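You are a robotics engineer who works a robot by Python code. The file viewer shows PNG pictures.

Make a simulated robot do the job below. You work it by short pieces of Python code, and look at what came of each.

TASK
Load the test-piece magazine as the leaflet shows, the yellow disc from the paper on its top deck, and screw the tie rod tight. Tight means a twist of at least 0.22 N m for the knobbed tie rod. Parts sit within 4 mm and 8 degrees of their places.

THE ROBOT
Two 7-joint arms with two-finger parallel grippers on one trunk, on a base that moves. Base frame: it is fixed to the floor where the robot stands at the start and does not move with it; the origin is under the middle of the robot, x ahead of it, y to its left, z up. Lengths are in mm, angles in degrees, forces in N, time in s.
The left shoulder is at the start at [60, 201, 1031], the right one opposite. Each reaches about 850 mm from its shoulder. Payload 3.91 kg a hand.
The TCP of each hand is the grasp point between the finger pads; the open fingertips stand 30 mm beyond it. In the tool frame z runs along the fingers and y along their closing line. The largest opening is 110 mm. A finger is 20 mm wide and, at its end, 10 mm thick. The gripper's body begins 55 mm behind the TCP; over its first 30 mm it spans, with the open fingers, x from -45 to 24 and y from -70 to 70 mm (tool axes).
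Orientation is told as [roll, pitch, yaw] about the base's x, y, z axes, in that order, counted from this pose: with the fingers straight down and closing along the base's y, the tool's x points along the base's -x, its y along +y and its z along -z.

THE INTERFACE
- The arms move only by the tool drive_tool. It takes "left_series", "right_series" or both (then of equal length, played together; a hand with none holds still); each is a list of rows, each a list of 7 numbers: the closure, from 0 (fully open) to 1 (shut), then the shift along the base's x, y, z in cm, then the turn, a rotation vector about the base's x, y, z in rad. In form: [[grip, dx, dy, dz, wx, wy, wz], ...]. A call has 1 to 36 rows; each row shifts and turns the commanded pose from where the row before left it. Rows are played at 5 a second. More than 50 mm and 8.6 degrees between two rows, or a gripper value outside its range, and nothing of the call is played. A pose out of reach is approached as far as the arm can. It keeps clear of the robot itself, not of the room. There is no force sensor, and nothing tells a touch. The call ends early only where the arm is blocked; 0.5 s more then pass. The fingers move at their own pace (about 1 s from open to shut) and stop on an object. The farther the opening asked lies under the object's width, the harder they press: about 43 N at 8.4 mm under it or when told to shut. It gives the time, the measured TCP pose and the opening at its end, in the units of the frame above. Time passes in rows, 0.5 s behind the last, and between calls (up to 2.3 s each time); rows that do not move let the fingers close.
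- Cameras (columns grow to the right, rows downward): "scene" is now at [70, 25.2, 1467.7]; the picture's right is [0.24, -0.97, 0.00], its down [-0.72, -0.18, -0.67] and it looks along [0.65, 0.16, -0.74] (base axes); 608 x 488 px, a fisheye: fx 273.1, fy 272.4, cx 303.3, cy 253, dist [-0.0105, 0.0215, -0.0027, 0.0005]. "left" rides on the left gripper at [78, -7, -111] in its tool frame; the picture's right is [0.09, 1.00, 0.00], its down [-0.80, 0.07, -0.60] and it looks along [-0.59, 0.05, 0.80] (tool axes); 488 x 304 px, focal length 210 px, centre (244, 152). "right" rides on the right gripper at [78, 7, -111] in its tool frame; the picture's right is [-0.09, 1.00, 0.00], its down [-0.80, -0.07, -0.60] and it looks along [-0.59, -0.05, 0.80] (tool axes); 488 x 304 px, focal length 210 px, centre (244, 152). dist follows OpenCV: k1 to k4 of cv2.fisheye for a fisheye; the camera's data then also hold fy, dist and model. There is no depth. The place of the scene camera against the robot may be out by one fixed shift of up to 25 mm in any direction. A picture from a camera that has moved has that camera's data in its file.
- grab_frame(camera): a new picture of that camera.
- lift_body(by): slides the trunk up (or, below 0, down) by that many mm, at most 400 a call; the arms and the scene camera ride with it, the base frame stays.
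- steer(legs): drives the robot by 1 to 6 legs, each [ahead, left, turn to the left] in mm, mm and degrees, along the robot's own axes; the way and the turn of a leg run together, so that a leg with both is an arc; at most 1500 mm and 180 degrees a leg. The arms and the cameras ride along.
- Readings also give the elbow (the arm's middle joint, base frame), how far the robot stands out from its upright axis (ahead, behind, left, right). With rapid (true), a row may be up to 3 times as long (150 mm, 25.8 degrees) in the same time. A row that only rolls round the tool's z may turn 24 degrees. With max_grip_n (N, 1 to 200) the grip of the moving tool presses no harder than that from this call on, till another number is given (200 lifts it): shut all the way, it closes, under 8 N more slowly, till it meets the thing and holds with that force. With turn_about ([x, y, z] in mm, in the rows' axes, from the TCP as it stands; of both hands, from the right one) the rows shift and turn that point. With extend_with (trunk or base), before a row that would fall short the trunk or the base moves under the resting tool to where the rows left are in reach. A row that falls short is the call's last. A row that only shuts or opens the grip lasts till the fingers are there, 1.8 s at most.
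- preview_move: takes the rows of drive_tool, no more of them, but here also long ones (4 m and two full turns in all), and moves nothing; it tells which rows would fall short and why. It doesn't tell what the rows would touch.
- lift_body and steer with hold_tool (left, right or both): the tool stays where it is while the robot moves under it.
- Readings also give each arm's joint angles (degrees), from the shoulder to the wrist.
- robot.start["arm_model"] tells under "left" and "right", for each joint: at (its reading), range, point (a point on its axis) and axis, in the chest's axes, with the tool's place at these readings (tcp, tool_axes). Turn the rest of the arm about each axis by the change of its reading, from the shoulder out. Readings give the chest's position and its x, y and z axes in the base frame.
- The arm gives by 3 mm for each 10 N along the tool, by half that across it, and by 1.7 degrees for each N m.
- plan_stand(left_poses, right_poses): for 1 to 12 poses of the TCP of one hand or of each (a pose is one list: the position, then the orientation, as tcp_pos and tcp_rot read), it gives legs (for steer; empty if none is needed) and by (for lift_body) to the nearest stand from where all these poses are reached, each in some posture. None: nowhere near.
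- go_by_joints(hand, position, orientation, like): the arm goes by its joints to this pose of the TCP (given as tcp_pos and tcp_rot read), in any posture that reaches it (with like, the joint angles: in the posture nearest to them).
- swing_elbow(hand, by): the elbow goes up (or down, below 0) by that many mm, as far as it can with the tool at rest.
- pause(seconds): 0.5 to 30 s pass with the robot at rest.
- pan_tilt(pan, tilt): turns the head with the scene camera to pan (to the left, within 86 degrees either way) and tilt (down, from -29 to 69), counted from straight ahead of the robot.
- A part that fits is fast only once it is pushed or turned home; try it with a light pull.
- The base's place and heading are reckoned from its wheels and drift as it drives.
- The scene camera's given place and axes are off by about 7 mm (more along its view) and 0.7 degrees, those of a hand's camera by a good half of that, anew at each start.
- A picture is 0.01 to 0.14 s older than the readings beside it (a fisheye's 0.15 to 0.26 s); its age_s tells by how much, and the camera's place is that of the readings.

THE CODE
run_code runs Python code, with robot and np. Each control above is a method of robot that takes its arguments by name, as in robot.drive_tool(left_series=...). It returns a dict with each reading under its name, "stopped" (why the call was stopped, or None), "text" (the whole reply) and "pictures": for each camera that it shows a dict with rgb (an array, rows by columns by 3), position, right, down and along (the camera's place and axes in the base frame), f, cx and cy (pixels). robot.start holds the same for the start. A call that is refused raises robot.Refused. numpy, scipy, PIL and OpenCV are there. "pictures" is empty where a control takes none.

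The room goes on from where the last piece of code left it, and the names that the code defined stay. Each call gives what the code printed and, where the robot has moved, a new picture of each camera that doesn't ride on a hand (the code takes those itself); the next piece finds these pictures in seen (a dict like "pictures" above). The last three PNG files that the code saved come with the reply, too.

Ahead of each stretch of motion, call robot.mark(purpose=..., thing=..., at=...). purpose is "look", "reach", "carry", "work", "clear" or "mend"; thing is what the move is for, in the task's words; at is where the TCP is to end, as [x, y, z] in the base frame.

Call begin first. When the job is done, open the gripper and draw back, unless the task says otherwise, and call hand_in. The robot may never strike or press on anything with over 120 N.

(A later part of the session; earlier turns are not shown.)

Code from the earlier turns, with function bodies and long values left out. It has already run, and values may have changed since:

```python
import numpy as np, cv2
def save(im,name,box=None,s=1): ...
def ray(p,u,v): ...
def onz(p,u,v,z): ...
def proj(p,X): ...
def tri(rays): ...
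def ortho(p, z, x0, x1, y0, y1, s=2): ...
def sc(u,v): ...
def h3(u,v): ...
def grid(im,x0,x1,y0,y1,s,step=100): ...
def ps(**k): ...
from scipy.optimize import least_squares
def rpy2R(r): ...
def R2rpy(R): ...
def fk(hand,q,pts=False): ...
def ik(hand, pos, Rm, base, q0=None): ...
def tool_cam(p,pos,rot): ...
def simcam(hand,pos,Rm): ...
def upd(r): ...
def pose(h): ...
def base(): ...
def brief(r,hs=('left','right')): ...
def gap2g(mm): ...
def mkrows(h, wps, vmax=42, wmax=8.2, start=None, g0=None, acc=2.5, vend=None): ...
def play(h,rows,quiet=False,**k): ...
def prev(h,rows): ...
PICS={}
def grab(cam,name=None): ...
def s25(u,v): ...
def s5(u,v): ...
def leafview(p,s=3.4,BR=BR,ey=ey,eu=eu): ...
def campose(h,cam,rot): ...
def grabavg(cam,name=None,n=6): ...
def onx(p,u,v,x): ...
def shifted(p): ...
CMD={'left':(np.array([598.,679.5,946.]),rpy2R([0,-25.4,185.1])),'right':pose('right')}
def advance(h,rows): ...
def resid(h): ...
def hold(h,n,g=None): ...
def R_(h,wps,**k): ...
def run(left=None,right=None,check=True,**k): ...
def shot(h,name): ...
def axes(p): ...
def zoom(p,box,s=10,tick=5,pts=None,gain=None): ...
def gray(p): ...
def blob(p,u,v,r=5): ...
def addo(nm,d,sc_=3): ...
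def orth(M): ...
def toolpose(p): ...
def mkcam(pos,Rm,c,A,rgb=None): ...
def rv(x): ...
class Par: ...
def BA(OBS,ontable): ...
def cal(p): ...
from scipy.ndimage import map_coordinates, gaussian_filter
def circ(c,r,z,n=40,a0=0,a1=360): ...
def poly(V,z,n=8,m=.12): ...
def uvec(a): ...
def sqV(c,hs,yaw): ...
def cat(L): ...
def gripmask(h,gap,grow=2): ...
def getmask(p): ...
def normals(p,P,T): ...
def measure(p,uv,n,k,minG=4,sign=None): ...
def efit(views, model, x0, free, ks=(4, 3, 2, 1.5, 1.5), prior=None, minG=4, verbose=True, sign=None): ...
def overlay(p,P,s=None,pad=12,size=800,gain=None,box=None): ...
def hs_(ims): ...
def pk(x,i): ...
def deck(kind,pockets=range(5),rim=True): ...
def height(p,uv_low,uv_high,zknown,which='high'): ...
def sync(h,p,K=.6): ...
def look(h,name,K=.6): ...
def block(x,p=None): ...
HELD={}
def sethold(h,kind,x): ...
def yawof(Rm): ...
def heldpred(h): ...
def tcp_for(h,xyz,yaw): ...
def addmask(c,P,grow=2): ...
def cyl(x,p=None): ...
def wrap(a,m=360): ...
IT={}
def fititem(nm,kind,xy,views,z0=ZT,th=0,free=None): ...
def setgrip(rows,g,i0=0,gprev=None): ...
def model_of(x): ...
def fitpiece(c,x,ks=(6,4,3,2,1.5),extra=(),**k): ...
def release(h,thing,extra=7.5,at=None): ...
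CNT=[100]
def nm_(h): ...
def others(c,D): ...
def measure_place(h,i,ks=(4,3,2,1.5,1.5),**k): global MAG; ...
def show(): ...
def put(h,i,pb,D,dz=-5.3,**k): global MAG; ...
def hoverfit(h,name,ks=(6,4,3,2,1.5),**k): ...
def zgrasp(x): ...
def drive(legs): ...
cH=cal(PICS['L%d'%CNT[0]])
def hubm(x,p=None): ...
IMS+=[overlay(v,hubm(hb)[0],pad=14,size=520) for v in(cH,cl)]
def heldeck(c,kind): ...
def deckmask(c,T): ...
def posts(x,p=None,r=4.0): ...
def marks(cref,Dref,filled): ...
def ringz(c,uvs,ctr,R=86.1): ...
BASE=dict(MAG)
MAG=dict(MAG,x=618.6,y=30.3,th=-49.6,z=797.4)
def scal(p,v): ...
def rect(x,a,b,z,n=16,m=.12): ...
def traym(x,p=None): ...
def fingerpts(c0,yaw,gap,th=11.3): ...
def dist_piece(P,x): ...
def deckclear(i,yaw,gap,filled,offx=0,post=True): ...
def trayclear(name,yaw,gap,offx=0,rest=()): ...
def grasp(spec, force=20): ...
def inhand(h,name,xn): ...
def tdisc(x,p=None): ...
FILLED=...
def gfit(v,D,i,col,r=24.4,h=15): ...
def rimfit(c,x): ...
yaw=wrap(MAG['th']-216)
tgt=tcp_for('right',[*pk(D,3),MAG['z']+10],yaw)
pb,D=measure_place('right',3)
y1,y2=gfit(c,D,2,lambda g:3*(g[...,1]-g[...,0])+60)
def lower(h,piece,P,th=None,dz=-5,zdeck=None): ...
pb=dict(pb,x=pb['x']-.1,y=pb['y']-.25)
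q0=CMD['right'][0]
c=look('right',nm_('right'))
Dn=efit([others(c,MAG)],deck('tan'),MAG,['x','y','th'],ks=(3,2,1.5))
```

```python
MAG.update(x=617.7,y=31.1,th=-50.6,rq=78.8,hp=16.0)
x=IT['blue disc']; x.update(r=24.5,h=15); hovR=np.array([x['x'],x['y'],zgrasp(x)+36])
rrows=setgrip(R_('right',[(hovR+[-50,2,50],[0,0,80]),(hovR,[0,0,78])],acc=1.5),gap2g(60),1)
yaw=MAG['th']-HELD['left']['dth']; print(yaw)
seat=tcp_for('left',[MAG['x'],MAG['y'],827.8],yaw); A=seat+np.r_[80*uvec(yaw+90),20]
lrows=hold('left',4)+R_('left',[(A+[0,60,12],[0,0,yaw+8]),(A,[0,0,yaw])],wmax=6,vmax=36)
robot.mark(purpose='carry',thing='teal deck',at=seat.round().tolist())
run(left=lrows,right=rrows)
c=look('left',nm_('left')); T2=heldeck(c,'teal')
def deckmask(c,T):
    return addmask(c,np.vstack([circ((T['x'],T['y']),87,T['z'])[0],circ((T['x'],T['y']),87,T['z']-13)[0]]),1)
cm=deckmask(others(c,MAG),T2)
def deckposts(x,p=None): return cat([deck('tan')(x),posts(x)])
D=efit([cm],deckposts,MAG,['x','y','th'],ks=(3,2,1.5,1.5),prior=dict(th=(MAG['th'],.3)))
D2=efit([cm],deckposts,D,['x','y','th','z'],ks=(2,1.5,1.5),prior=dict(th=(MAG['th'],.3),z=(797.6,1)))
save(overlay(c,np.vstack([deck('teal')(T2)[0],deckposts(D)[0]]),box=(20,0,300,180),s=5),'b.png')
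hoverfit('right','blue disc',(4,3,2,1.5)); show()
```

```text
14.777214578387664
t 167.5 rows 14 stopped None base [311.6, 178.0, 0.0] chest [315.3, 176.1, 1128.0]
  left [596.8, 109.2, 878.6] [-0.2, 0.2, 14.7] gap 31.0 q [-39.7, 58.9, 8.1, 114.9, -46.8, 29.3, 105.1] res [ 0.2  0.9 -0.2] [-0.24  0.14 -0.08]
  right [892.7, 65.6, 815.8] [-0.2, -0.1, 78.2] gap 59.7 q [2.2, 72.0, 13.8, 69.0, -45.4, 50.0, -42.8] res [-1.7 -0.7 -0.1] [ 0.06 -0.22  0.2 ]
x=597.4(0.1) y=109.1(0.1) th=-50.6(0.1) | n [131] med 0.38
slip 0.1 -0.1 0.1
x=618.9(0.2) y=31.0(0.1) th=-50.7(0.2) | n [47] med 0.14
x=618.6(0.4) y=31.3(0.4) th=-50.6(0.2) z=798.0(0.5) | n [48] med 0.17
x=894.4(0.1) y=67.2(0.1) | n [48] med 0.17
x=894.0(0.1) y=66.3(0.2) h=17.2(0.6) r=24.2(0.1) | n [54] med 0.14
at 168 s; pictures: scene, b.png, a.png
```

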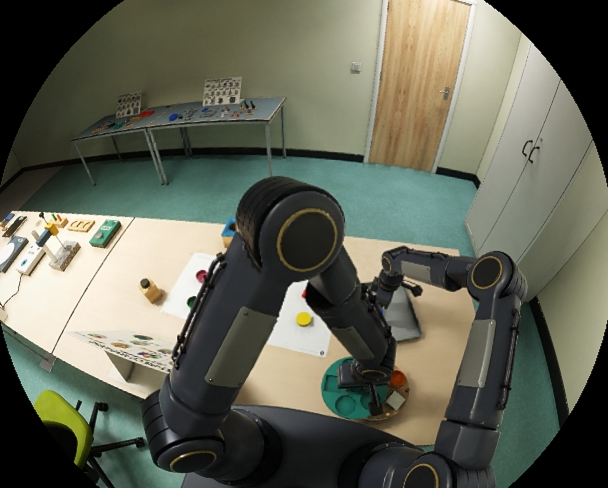

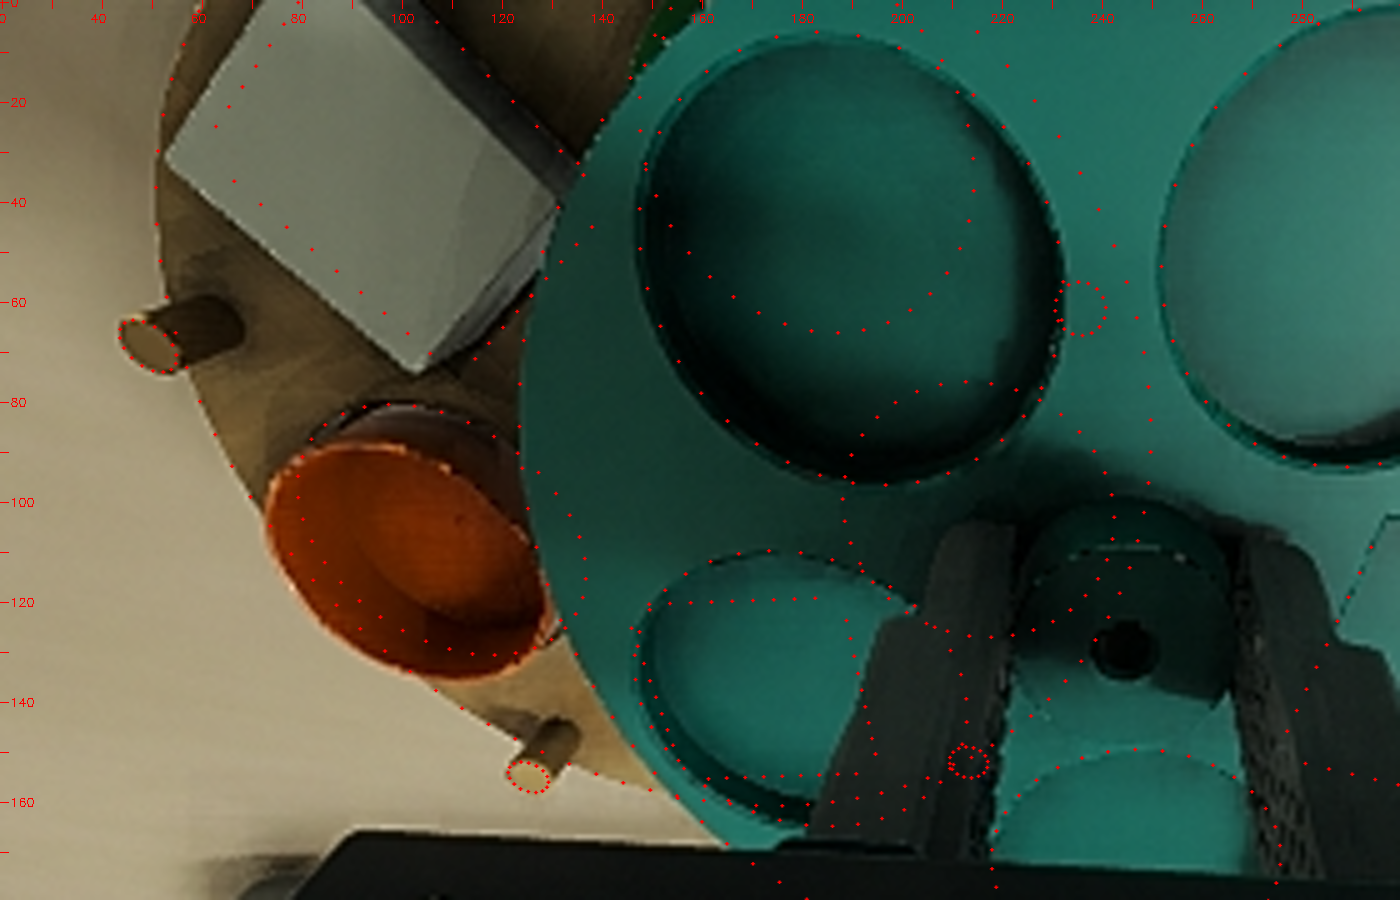

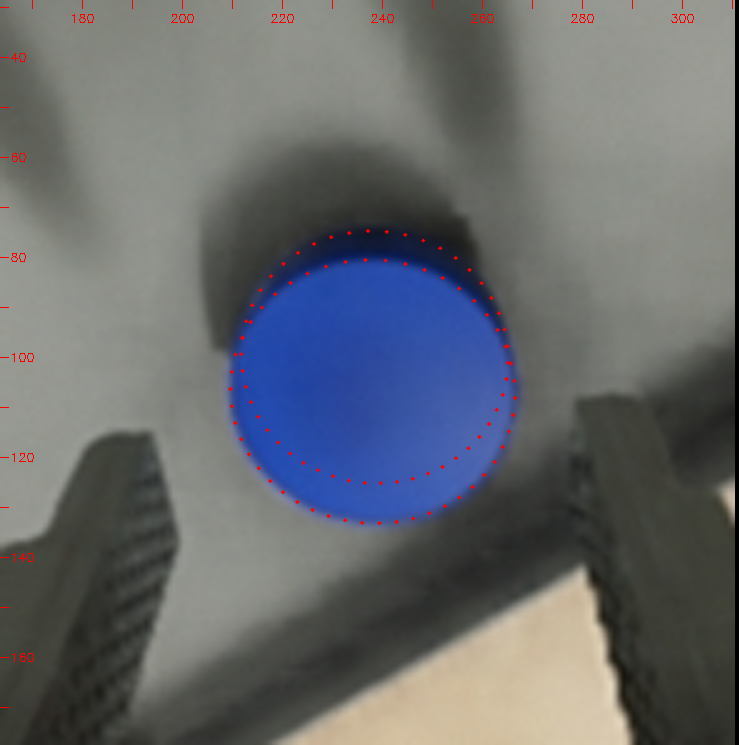

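```python
p0,Rm=CMD['left']; d=np.array([21.3,-78.0,0]); Rn=rpy2R([0,0,yawof(Rm)]); print(T2['z'])
rows=R_('left',[(p0+d*.8+[0,0,-1],Rn),(p0+d+[0,0,-4],Rn)],vmax=28,acc=1.5,vend=2.5)
rows+=R_('left',[(p0+d+[0,0,-20.3],Rn)],start=(p0+d+[0,0,-4],Rn),vmax=4,acc=2,vend=1.5)
run(left=rows); cmdz=CMD['left'][0].copy()
c=look('left',nm_('left')); print('cmd',cmdz,'meas',toolpose(PICS['L%d'%CNT[0]])[0])
T3=heldeck(c,'teal'); efit([c],deck('teal'),T3,['x','y','th','z'],ks=(2,1.5)); print(T3['z'])
save(overlay(c,deck('teal')(T3)[0],box=(90,0,400,180),s=4),'a.png')
```

```text
847.8602306263824
t 170.0 rows 11 stopped None base [311.6, 178.0, 0.0] chest [315.4, 176.0, 1128.1]
  left [616.8, 30.2, 859.5] [0.1, 0.1, 14.8] gap 31.0 q [-41.8, 69.3, 12.2, 98.0, -43.8, 37.3, 103.1] res [-1.1 -0.9  1. ] [0.07 0.12 0.08]
cmd [617.88926166  31.09663992 858.53254744] meas [617.06519703  30.8001765  859.63854096]
x=618.3(0.1) y=31.1(0.1) th=-50.4(0.1) | n [120] med 0.38
slip 0.2 0.1 0.2
x=618.2(0.1) y=31.1(0.1) th=-50.4(0.1) z=828.3(0.1) | n [123] med 0.36
828.2249007471354
at 170 s; pictures: scene, a.png
```

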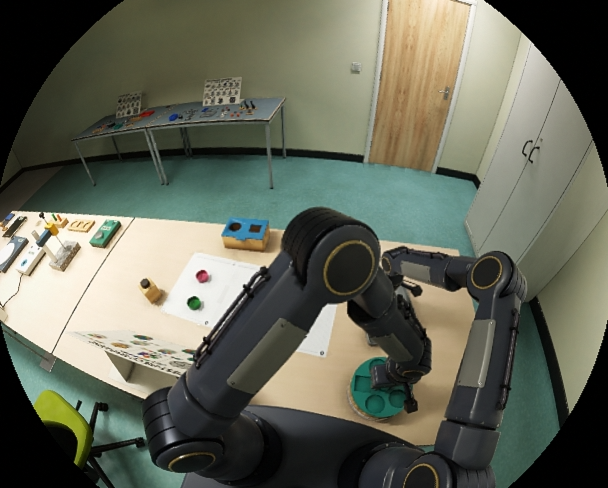

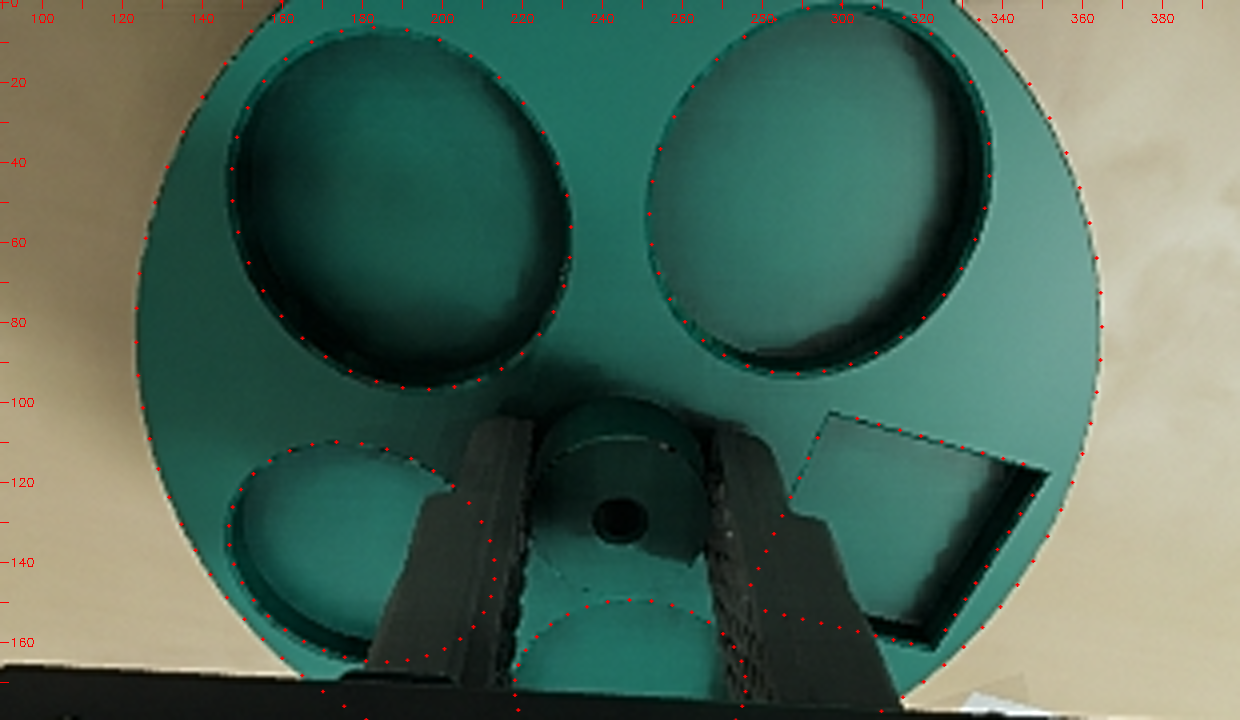

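```python
release('left','teal deck',extra=12)
c=look('left',nm_('left')); T4=efit([c],deck('teal'),T3,['x','y','th','z'],ks=(2,1.5,1.5))
KIND='teal'; TANP=dict(MAG); FILL2=dict(FILLED); FILLED={}; MAG=dict(MAG,x=T4['x'],y=T4['y'],th=T4['th'],z=828.1)
print([(y,deckclear(2,y,55,[],post=False)) for y in range(20,80,5)])
x=IT['green cup']; hov=np.array([x['x'],x['y'],zgrasp(x)+36]); p0=CMD['left'][0]
robot.mark(purpose='reach',thing='green cup',at=[x['x'],x['y'],zgrasp(x)])
rows=R_('left',[(p0+[0,0,28],[0,0,15]),(p0+[12,55,48],[0,0,18]),([730,480,885],[0,0,36]),(hov+[-6,-45,30],[0,0,44]),(hov,[0,0,45])])
run(left=setgrip(rows,gap2g(70),3))
c=hoverfit('left','green cup'); show()
```

```text
t 170.8 rows 1 stopped None base [311.6, 178.0, 0.0] chest [315.3, 175.9, 1128.0]
  left [616.7, 31.2, 858.7] [0.2, 0.1, 14.8] gap 42.8 q [-41.8, 69.4, 12.2, 97.9, -43.8, 37.3, 103.1] res [-0.7  0.3 -0.5] [0.18 0.12 0.07]
x=617.8(0.1) y=31.2(0.1) th=-50.4(0.1) z=828.7(0.1) | n [121] med 0.37
[(20, np.float64(19.5)), (25, np.float64(16.6)), (30, np.float64(13.4)), (35, np.float64(10.0)), (40, np.float64(6.9)), (45, np.float64(4.0)), (50, np.float64(1.6)), (55, np.float64(-0.1)), (60, np.float64(-0.9)), (65, np.float64(-0.6)), (70, np.float64(0.1)), (75, np.float64(0.3))]
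t 175.8 rows 20 stopped None base [311.6, 178.1, 0.0] chest [315.4, 177.5, 1128.2]
  left [764.9, 680.5, 813.4] [0.2, -0.2, 44.8] gap 69.8 q [44.0, 52.7, 7.6, 78.2, -34.0, 40.7, 29.2] res [-1.3 -1.9 -1.9] [ 0.28 -0.   -0.2 ]
x=763.8(0.1) y=684.6(0.1) | n [51] med 0.13
x=764.0(0.2) y=685.0(0.2) h=19.1(0.8) r=24.5(0.2) | n [54] med 0.16
at 176 s; pictures: scene, a.png
```

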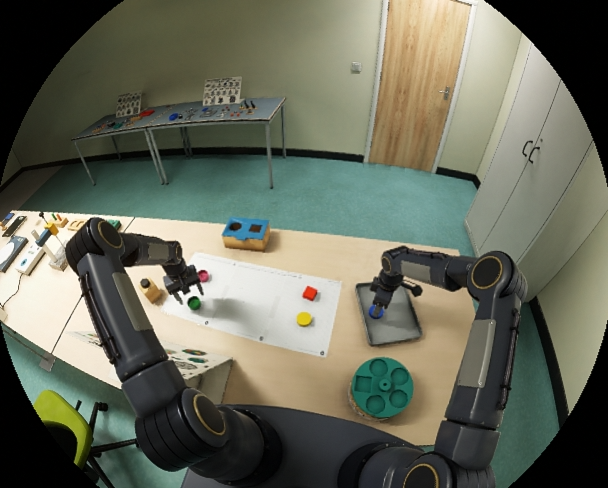

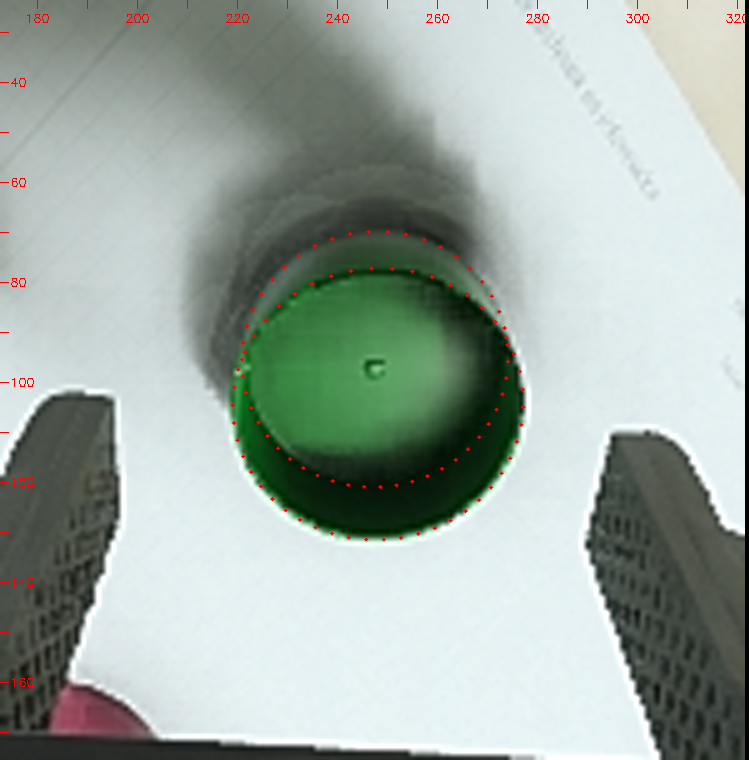

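```python
grasp({'left':('green cup',45,0),'right':('blue disc',78,0)})
p0=CMD['left'][0]; q0=CMD['right'][0]
yaw=43; tgt=tcp_for('left',[*pk(MAG,2),MAG['z']+20],yaw)
lrows=R_('left',[(p0+[-3,-6,36],[0,0,45]),(p0+[-25,-100,100],[0,0,45]),([665,280,912],[0,0,44]),(tgt+[18,48,24],[0,0,yaw]),(tgt,[0,0,yaw])])
rrows=R_('right',[(q0+[0,0,38],[0,0,78]),([870,20,895],[0,0,68])],vmax=30)
robot.mark(purpose='carry',thing='green cup',at=(tgt-[0,0,25]).round().tolist())
run(left=lrows,right=rrows)
IMS.clear(); pb,D=measure_place('left',2)
efit([others(addmask(cal(PICS['L%d'%CNT[0]]),cyl(pb)[0]),D)],deck('teal'),D,['x','y','z'],ks=(2,1.5)); show()
```

```text
t 177.5 rows 4 stopped None base [311.6, 178.0, 0.0] chest [315.4, 177.5, 1128.1]
  left [765.0, 684.4, 779.8] [0.2, -0.2, 44.8] gap 69.8 q [45.5, 57.5, 8.2, 75.4, -36.3, 38.8, 30.0] res [ 1.2 -0.2  0.5] [ 0.28 -0.   -0.2 ]
  right [895.1, 67.3, 780.6] [-0.2, 0.0, 78.2] gap 59.7 q [2.6, 76.8, 12.6, 65.9, -46.1, 47.8, -43.2] res [0.7 0.1 0.7] [-0.04 -0.2   0.2 ]
x=763.5(0.1) y=684.9(0.1) | n [56] med 0.14
x=893.5(0.1) y=65.9(0.1) | n [40] med 0.20
t 179.4 rows 1 stopped None base [311.6, 178.0, 0.0] chest [315.4, 177.5, 1128.2]
  left [765.5, 684.4, 779.5] [0.0, 0.0, 44.8] gap 47.7 q [45.6, 57.6, 8.4, 75.1, -36.0, 39.1, 29.6] res [ 1.1 -0.3 -0.4] [-0.14 -0.02 -0.1 ]
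  right [894.4, 68.0, 781.1] [-0.4, -0.1, 78.3] gap 48.2 q [2.5, 76.5, 12.4, 66.4, -46.3, 47.4, -42.8] res [-0.1  0.5  0.8] [ 0.02 -0.33  0.21]
x=764.5(0.1) y=684.1(0.1) | n [45] med 0.23
in hand [ 0.4 -0.1 38.5] -44.9
x=893.8(0.1) y=66.8(0.1) | n [18] med 0.19
in hand [ 1.   0.4 36.5] 11.8
t 184.5 rows 20 stopped None base [311.6, 178.0, 0.0] chest [315.2, 176.2, 1126.8]
  left [566.3, 45.1, 884.2] [-0.2, -0.1, 43.0] gap 47.5 q [-51.4, 62.3, 7.1, 107.7, -35.3, 31.9, 132.3] res [ 1.6 -0.2 -2.4] [-0.08 -0.21 -0.  ]
  right [870.5, 19.3, 894.0] [0.0, -0.1, 68.1] gap 48.2 q [5.1, 57.6, 14.5, 80.0, -42.1, 52.7, -36.2] res [ 0.5 -0.7 -1. ] [ 0.09 -0.04  0.1 ]
x=565.1(0.1) y=45.4(0.1) | n [39] med 0.26
slip -0.4 0.0
x=616.5(0.1) y=30.7(0.1) th=-50.4(0.1) | n [119] med 0.38
deck moved -1.3 -0.5 pocket-piece [-2. -1.]
x=616.5(0.1) y=30.7(0.1) z=828.1(0.2) | n [118] med 0.37
at 184 s; pictures: scene, a.png
```

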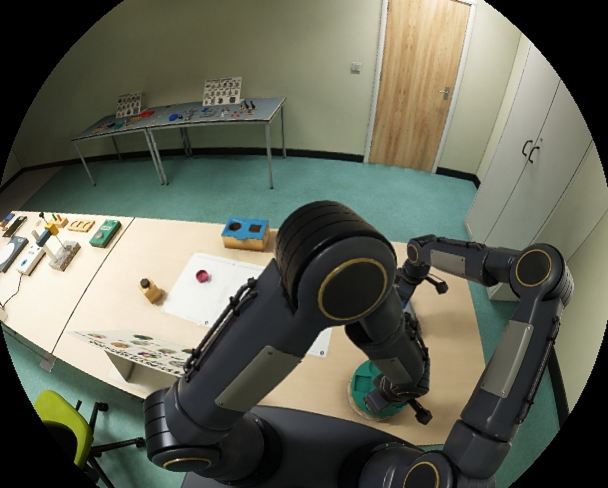

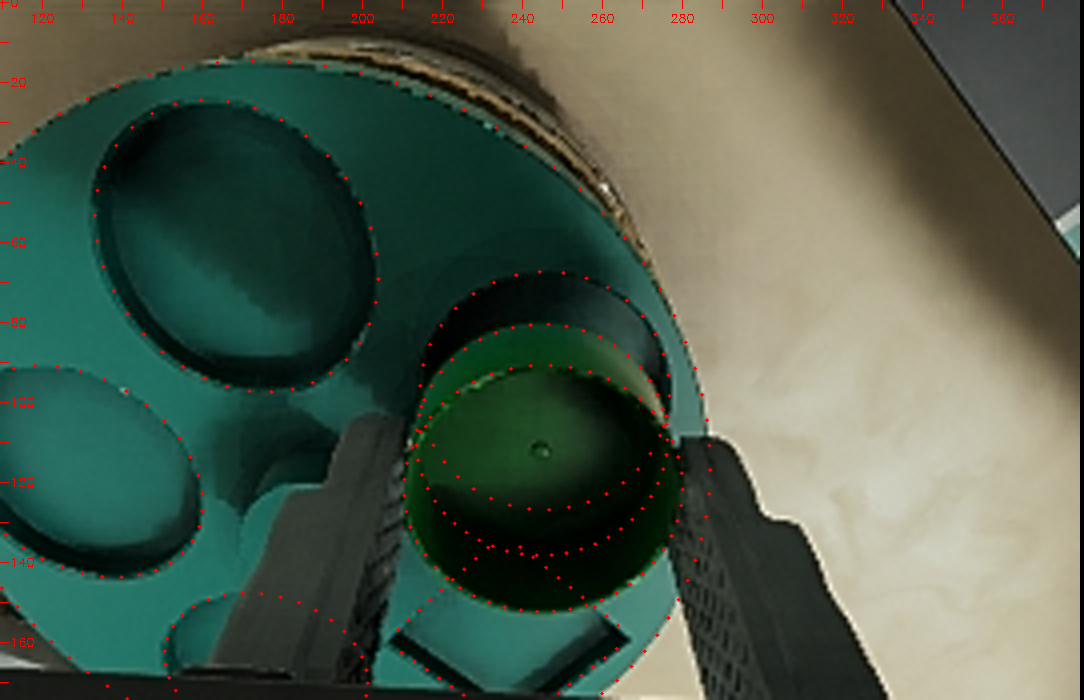

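```python
put('left',2,pb,D,dz=-5.3)
print([(y,deckclear(1,y,56,[2],1,post=False)) for y in range(45,115,5)])
yaw=max([(deckclear(1,y,56,[2],1,post=False)-abs(y-68)*.12,y) for y in range(45,115,2)])[1]; print(yaw)
x=IT['pink cup']; hov=np.array([x['x'],x['y'],zgrasp(x)+36]); p0=CMD['left'][0]
lrows=setgrip(R_('left',[(p0+[0,0,27],[0,0,43]),(p0+[20,55,46],[0,0,42]),([790,490,890],[0,0,30]),(hov+[-20,-45,30],[0,0,22]),(hov,[0,0,20])]),gap2g(70),3)
tgt=tcp_for('right',[*pk(MAG,1),MAG['z']+22],yaw)
rrows=hold('right',7)+R_('right',[(tgt+[55,3,22],[0,0,yaw]),(tgt,[0,0,yaw])],vmax=36)
robot.mark(purpose='carry',thing='blue disc',at=(tgt-[0,0,27]).round().tolist())
run(left=lrows,right=rrows)
IMS[-1]=cv2.resize(IMS[-1],None,fx=.7,fy=.7)
pb,D=measure_place('right',1); show(); c=hoverfit('left','pink cup'); save(IMS.pop(),'b.png')
```

```text
correct [ -1.9  -1.  -24.2] 0
t 186.4 rows 8 stopped None base [311.6, 178.0, 0.0] chest [315.2, 176.0, 1126.7]
  left [564.3, 44.9, 862.1] [-0.2, -0.1, 43.0] gap 47.5 q [-52.6, 65.8, 5.2, 107.2, -36.1, 28.5, 133.5] res [0.5 0.1 0.8] [-0.08 -0.21 -0.03]
x=563.6(0.1) y=44.5(0.1) | n [39] med 0.34
slip 0.4
t 187.6 rows 1 stopped None base [311.6, 178.0, 0.0] chest [315.2, 176.0, 1126.8]
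  left [564.1, 44.7, 862.6] [-0.1, -0.1, 43.0] gap 55.5 q [-52.6, 65.8, 5.3, 107.2, -36.0, 28.6, 133.4] res [0.2 0.  0.7] [ 0.03  0.02 -0.05]
x=563.2(0.1) y=43.7(0.1) | n [47] med 0.35
seated off [ 0.1 -0.7]
[(45, np.float64(-0.0)), (50, np.float64(1.6)), (55, np.float64(3.8)), (60, np.float64(6.4)), (65, np.float64(9.4)), (70, np.float64(12.6)), (75, np.float64(16.0)), (80, np.float64(19.2)), (85, np.float64(21.9)), (90, np.float64(19.5)), (95, np.float64(16.8)), (100, np.float64(13.7)), (105, np.float64(10.3)), (110, np.float64(7.0))]
85
t 192.9 rows 21 stopped None base [311.6, 178.0, 0.0] chest [315.6, 177.9, 1127.7]
  left [883.5, 709.0, 814.0] [0.1, 0.2, 20.3] gap 70.7 q [39.0, 71.7, 15.8, 36.9, -35.3, 64.0, -1.6] res [-0.8  1.2 -1.3] [0.02 0.22 0.3 ]
  right [588.2, -15.9, 885.3] [0.0, 0.2, 85.0] gap 48.2 q [-2.2, 35.9, -3.4, 141.4, -82.7, 18.4, -3.4] res [ 0.3 -1.2 -1.3] [-0.2   0.02  0.  ]
x=588.1(0.1) y=-15.3(0.1) | n [29] med 0.21
slip 0.8 0.8
x=618.5(0.1) y=31.0(0.1) th=-50.4(0.2) | n [54] med 0.25
deck moved 1.5 0.1 pocket-piece [ 0.8 -0.2]
x=881.3(0.1) y=709.6(0.1) | n [47] med 0.22
x=880.2(0.3) y=709.0(0.2) h=24.6(0.9) r=23.3(0.2) | n [51] med 0.36
at 193 s; pictures: scene, a.png, b.png
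```

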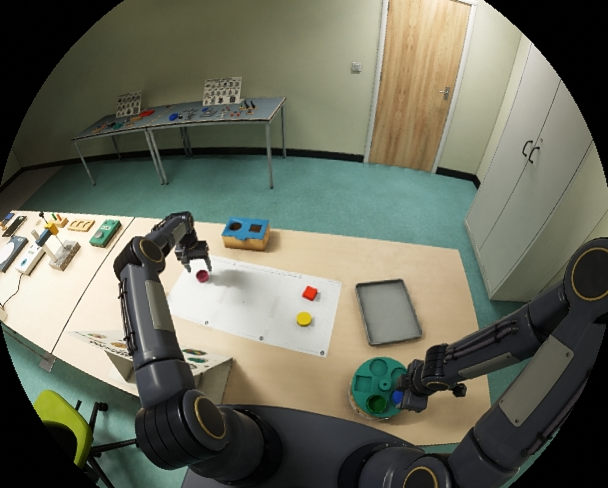

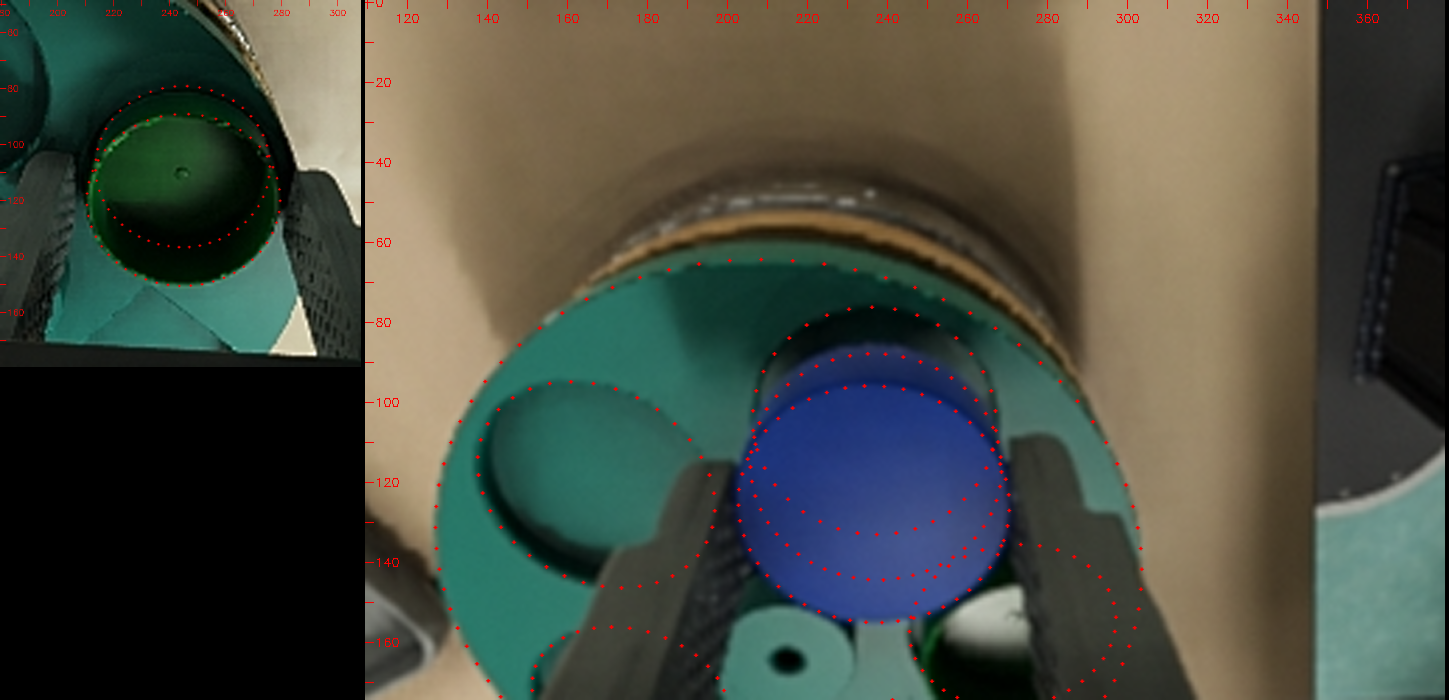

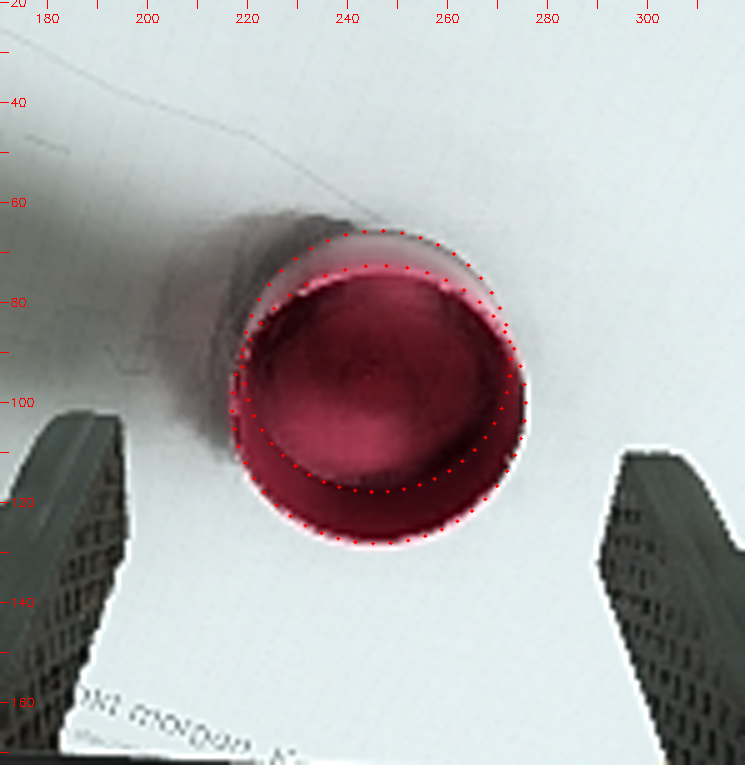

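```python
rn=[k for k in PICS if k[0]=='R' and k[1:].isdigit()][-4:]; print(rn,[PICS[k]['gap'] for k in rn])
c=cal(PICS[rn[-1]]); hp=heldpred('right')
def chan(v,col):
    u=dict(v); u['rgb']=np.dstack([np.clip(col(v['rgb'].astype(float)),0,255)]*3).astype(np.uint8); u.pop('sm',None); return u
u=chan(c,lambda g:2*(g[...,2]-g[...,1])+60)
def sil(x,p):
    P,T,vis=cyl(x,p); n=48; top_far=~vis[n:]; return P,T,np.r_[top_far,vis[n:]]
pb2=efit([u],sil,dict(hp,h=17),['x','y','h'],ks=(3,2,1.5,1.5)); pb3=efit([u],sil,pb2,['x','y','h','r'],ks=(2,1.5))
print('pocket-piece',(pk(D,1)-[pb2['x'],pb2['y']]).round(1))
save(hs_([zoom(PICS[k],(195,70,280,165),6,10,gain=.6) for k in rn[-3:-1]]+[overlay(c,cyl(pb2)[0],box=(195,70,280,165),s=6,gain=.6)]),'a.png')
```

```text
['R171', 'R176', 'R178', 'R182'] [59.7, 59.7, 48.2, 48.2]
x=587.7(0.2) y=-16.9(0.1) h=18.1(0.2) | n [26] med 0.12
x=587.8(0.2) y=-16.7(0.8) h=17.6(2.0) r=24.6(0.7) | n [29] med 0.17
pocket-piece [1.2 1.3]
at 193 s; pictures: a.png
```

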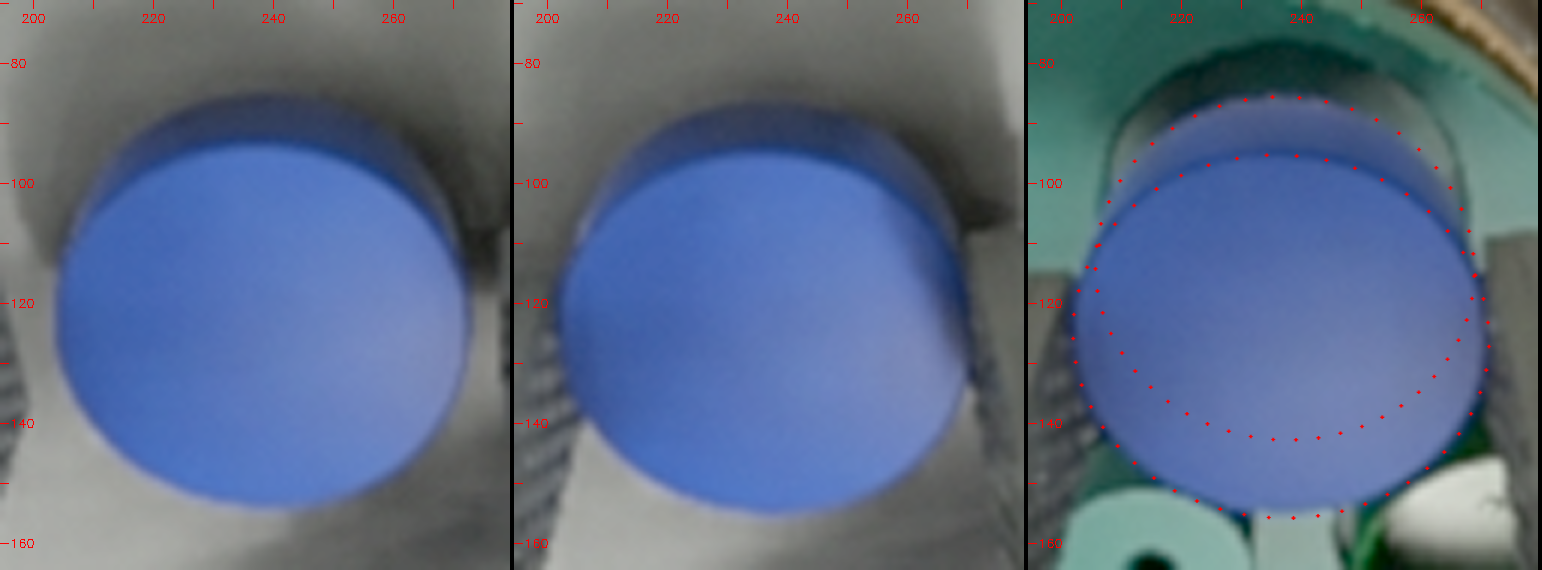

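```python
pb=dict(hp,x=587.8,y=-16.2,h=16.5); sethold('right','disc',pb); HELD['right']['name']='blue disc'
tgt=tcp_for('right',[*pk(D,1),D['z']+5],85)
run(right=R_('right',[(tgt,[0,0,85])],vmax=9,acc=1.2,vend=1.8))
_,D=measure_place('right',1); IMS.clear(); pb=heldpred('right'); print('pocket-piece',(pk(D,1)-[pb['x'],pb['y']]).round(1))
c=cal(PICS['R%d'%CNT[0]])
save(hs_([zoom(c,(195,70,280,165),9,10,gain=.6),overlay(c,np.vstack([cyl(pb)[0][48:],circ(pk(D,1),26.2,D['z'],60)[0]]),box=(195,70,280,165),s=9,gain=.6)]),'a.png')
```

```text
in hand [ 1.1 -0.1 36.5] 11.8
t 193.9 rows 3 stopped None base [311.6, 178.0, 0.0] chest [315.6, 178.0, 1127.7]
  right [587.8, -13.2, 870.2] [0.0, 0.2, 85.0] gap 48.2 q [-2.9, 40.0, -5.3, 140.5, -93.2, 16.9, 7.1] res [-1.1  1.3  0.6] [-0.2   0.02  0.  ]
x=589.0(0.1) y=-14.8(0.1) | n [41] med 0.15
slip 0.3 0.1
x=617.6(0.1) y=31.1(0.1) th=-50.7(0.2) | n [59] med 0.29
deck moved 0.6 0.3 pocket-piece [-1.1 -0.5]
pocket-piece [-0.9 -0.4]
at 194 s; pictures: scene, a.png
```

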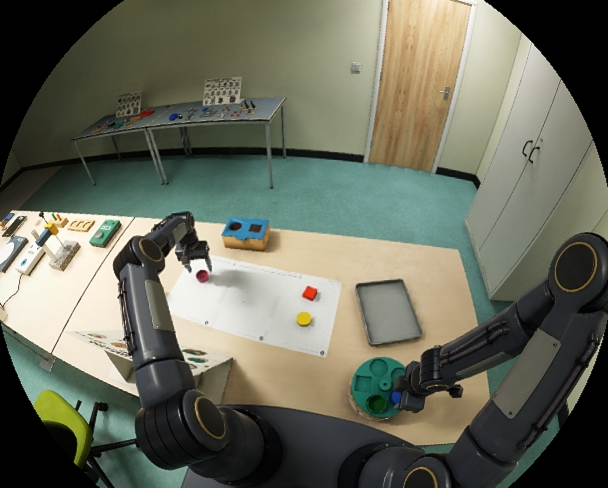

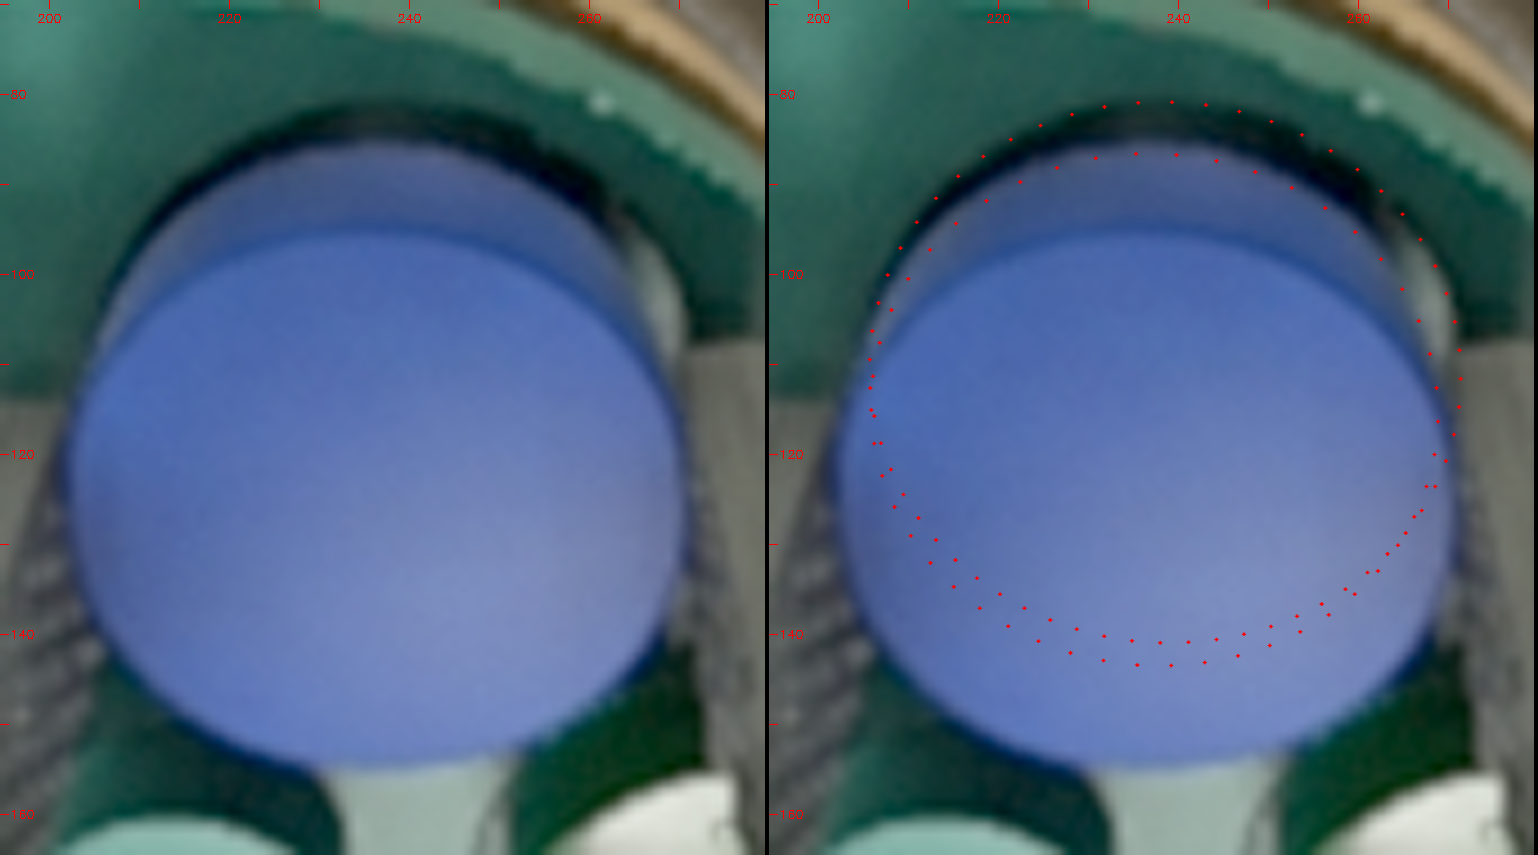

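```python
pb=dict(pb,y=pb['y']-.7)
put('right',1,pb,D,dz=-5.2)
IT['pink cup']=fitpiece(cal(PICS[[k for k in PICS if k[0]=='L' and k[1:].isdigit()][-1]]),dict(IT['pink cup'],r=24.2),(2,1.5))
grasp({'left':('pink cup',20,0)}); show()
```

```text
correct [ -0.9   0.2 -10.8] 0
t 195.2 rows 5 stopped None base [311.6, 178.0, 0.0] chest [315.6, 178.0, 1127.7]
  right [589.8, -15.5, 859.6] [0.0, 0.2, 85.0] gap 48.2 q [-1.0, 42.7, -4.2, 140.2, -101.8, 17.7, 15.1] res [ 2.  -2.   0.2] [-0.2   0.02  0.  ]
x=589.1(0.1) y=-15.4(0.1) | n [35] med 0.15
slip 0.4
t 196.6 rows 1 stopped None base [311.6, 178.0, 0.0] chest [315.6, 178.0, 1127.7]
  right [589.6, -16.0, 859.5] [0.2, -0.2, 84.8] gap 54.9 q [-0.7, 42.6, -4.5, 140.1, -101.4, 17.0, 14.2] res [ 0.8 -1.9  0.1] [ 0.31  0.15 -0.21]
x=589.6(0.1) y=-16.9(0.1) | n [32] med 0.33
seated off [ 1.8 -1.7]
x=881.4(0.1) y=709.6(0.1) | n [45] med 0.25
t 197.8 rows 4 stopped None base [311.6, 178.0, 0.0] chest [315.6, 178.0, 1127.7]
  left [883.4, 708.7, 779.0] [0.0, 0.2, 19.7] gap 70.7 q [39.5, 76.1, 15.3, 33.9, -35.2, 62.2, -3.0] res [ 2.  -0.9 -0.3] [-0.07  0.19 -0.3 ]
x=882.0(0.1) y=710.5(0.1) | n [54] med 0.31
t 199.9 rows 1 stopped None base [311.6, 178.0, 0.0] chest [315.5, 177.9, 1127.7]
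  left [881.3, 707.4, 779.4] [0.3, 0.2, 19.7] gap 47.0 q [39.3, 76.0, 15.0, 34.1, -35.4, 61.9, -2.6] res [-0.6 -1.8  0.1] [ 0.25  0.17 -0.15]
x=882.4(0.1) y=708.4(0.1) | n [39] med 0.36
in hand [-0.8 -0.4 38.2] -19.8
at 200 s; pictures: scene, a.png
```

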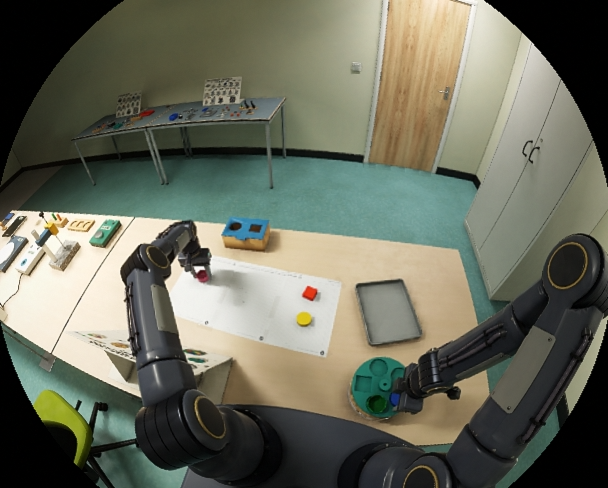

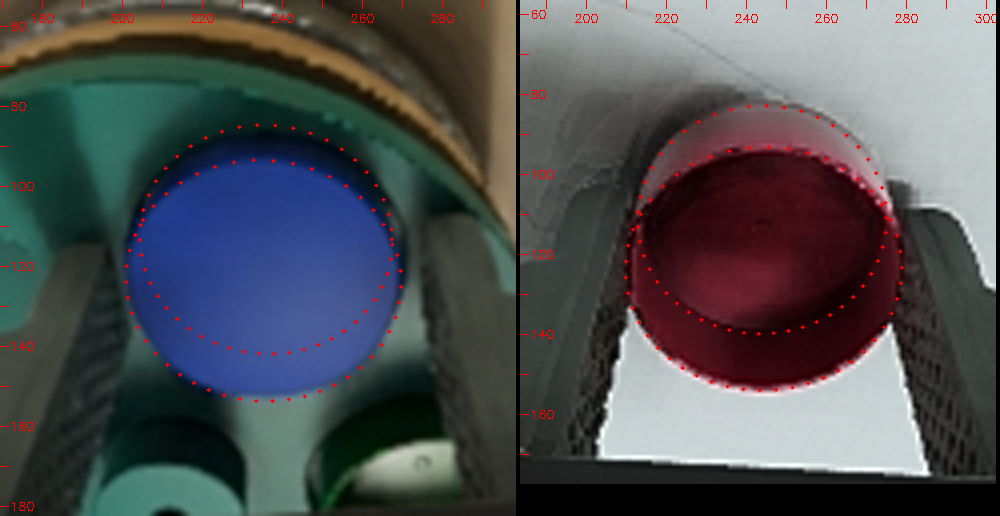

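```python
print([(y,deckclear(0,y,56,[1],-.8,post=False)) for y in range(-50,5,5)])
p0=CMD['left'][0]; q0=CMD['right'][0]; yaw=-18
tgt=tcp_for('left',[*pk(MAG,0),MAG['z']+20],yaw)
lrows=R_('left',[(p0+[-3,-6,36],[0,0,20]),(p0+[-40,-100,100],[0,0,15]),([735,260,912],[0,0,-4]),(tgt+[16,48,26],[0,0,yaw+2]),(tgt,[0,0,yaw])])
rrows=R_('right',[(q0+[0,0,28],[0,0,84]),(q0+[12,-55,55],[0,0,76]),([670,-290,950],[0,0,30])],vmax=36)
robot.mark(purpose='carry',thing='pink cup',at=(tgt-[0,0,25]).round().tolist())
run(left=lrows,right=rrows)
pb,D=measure_place('left',0); show()
c=cal(PICS['L%d'%CNT[0]]); y1,y2=gfit(c,D,1,lambda g:2*(g[...,2]-g[...,1])+60,h=16)
```

```text
[(-50, np.float64(5.5)), (-45, np.float64(8.4)), (-40, np.float64(11.6)), (-35, np.float64(14.9)), (-30, np.float64(18.2)), (-25, np.float64(21.2)), (-20, np.float64(20.7)), (-15, np.float64(18.0)), (-10, np.float64(15.1)), (-5, np.float64(11.8)), (0, np.float64(8.4))]
t 205.4 rows 22 stopped None base [311.6, 178.0, 0.0] chest [315.0, 174.8, 1127.0]
  left [651.6, -9.4, 885.4] [0.0, -0.2, -17.7] gap 47.0 q [-36.1, 72.7, 22.4, 85.9, -48.2, 50.6, 68.6] res [-0.1  1.5 -0.9] [-0.06 -0.19  0.3 ]
  right [667.8, -290.5, 950.3] [-0.3, 0.2, 30.1] gap 54.9 q [39.7, 23.2, 1.1, 105.4, -25.3, 40.9, -51.1] res [-2.2 -0.5  0.3] [-0.36  0.02  0.1 ]
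x=652.2(0.1) y=-10.3(0.1) | n [40] med 0.35
slip -0.3 -0.0
x=617.8(0.1) y=31.1(0.1) th=-51.1(0.1) | n [73] med 0.39
deck moved 0.4 0.0 pocket-piece [ 0.2 -1.5]
x=588.4(0.1) y=-16.2(0.1) | n [21] med 0.19
 off 0.7 -1.1
x=588.1(0.2) y=-16.2(0.4) rx=-0.7(5.5) ry=-0.3(4.9) r=24.6(0.3) | n [24] med 0.05
at 205 s; pictures: scene, a.png
```

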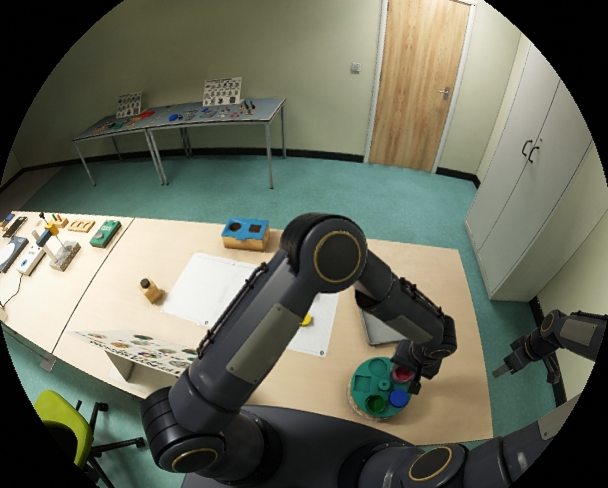

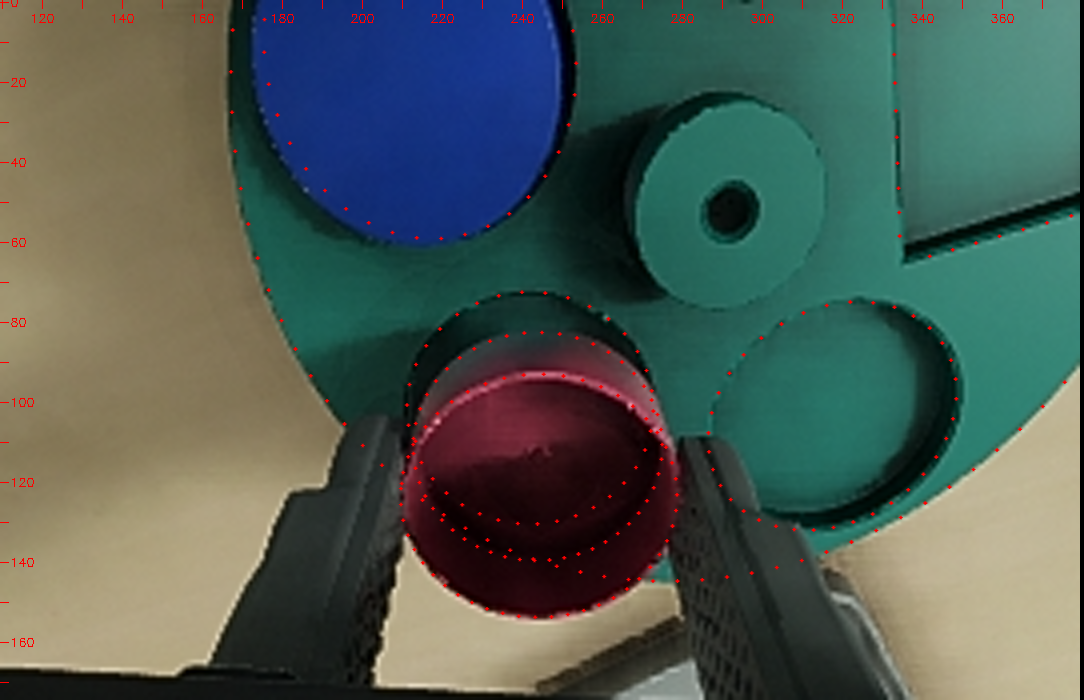

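```python
put('left',0,pb,D,dz=-5.3)
x=IT['yellow disc']; x.update(h=15,r=24.5); hov=np.array([x['x'],x['y'],zgrasp(x)+36]); p0=CMD['left'][0]
robot.mark(purpose='reach',thing='yellow disc',at=[x['x'],x['y'],zgrasp(x)])
run(left=setgrip(R_('left',[(p0+[0,0,27],[0,0,-17]),(p0+[30,55,44],[0,0,-10]),(hov+[-22,-45,52],[0,0,12]),(hov,[0,0,18])]),gap2g(70),3))
c=hoverfit('left','yellow disc'); show()
```

```text
correct [  0.2  -1.5 -24.6] 0
t 207.2 rows 8 stopped None base [311.6, 178.0, 0.0] chest [315.0, 174.6, 1127.0]
  left [651.0, -10.5, 860.4] [0.1, -0.2, -17.7] gap 47.0 q [-36.6, 75.6, 20.9, 84.8, -49.1, 48.4, 69.1] res [-1.   0.6 -0.6] [ 0.03 -0.22  0.1 ]
x=652.0(0.1) y=-11.4(0.1) | n [39] med 0.25
slip 0.3
t 208.6 rows 1 stopped None base [311.6, 178.0, 0.0] chest [315.0, 174.6, 1127.0]
  left [651.0, -10.6, 860.3] [-0.1, -0.1, -17.7] gap 54.4 q [-36.4, 75.5, 20.9, 85.0, -49.1, 48.0, 69.1] res [-0.6  0.3 -1.1] [-0.14  0.03  0.06]
x=652.1(0.1) y=-11.0(0.1) | n [41] med 0.41
seated off [-0.3  0.8]
t 212.0 rows 12 stopped None base [311.6, 178.1, 0.0] chest [315.0, 176.1, 1128.7]
  left [814.1, 293.4, 814.0] [0.0, 0.2, 17.8] gap 69.9 q [0.6, 64.2, 8.5, 89.7, -48.5, 38.2, 63.0] res [-0.8 -1.4  1. ] [-0.06  0.19 -0.2 ]
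x=812.0(0.1) y=297.9(0.1) | n [53] med 0.09
x=811.9(0.3) y=297.9(0.2) h=15.4(0.9) r=24.4(0.2) | n [49] med 0.10
at 212 s; pictures: scene, a.png
```

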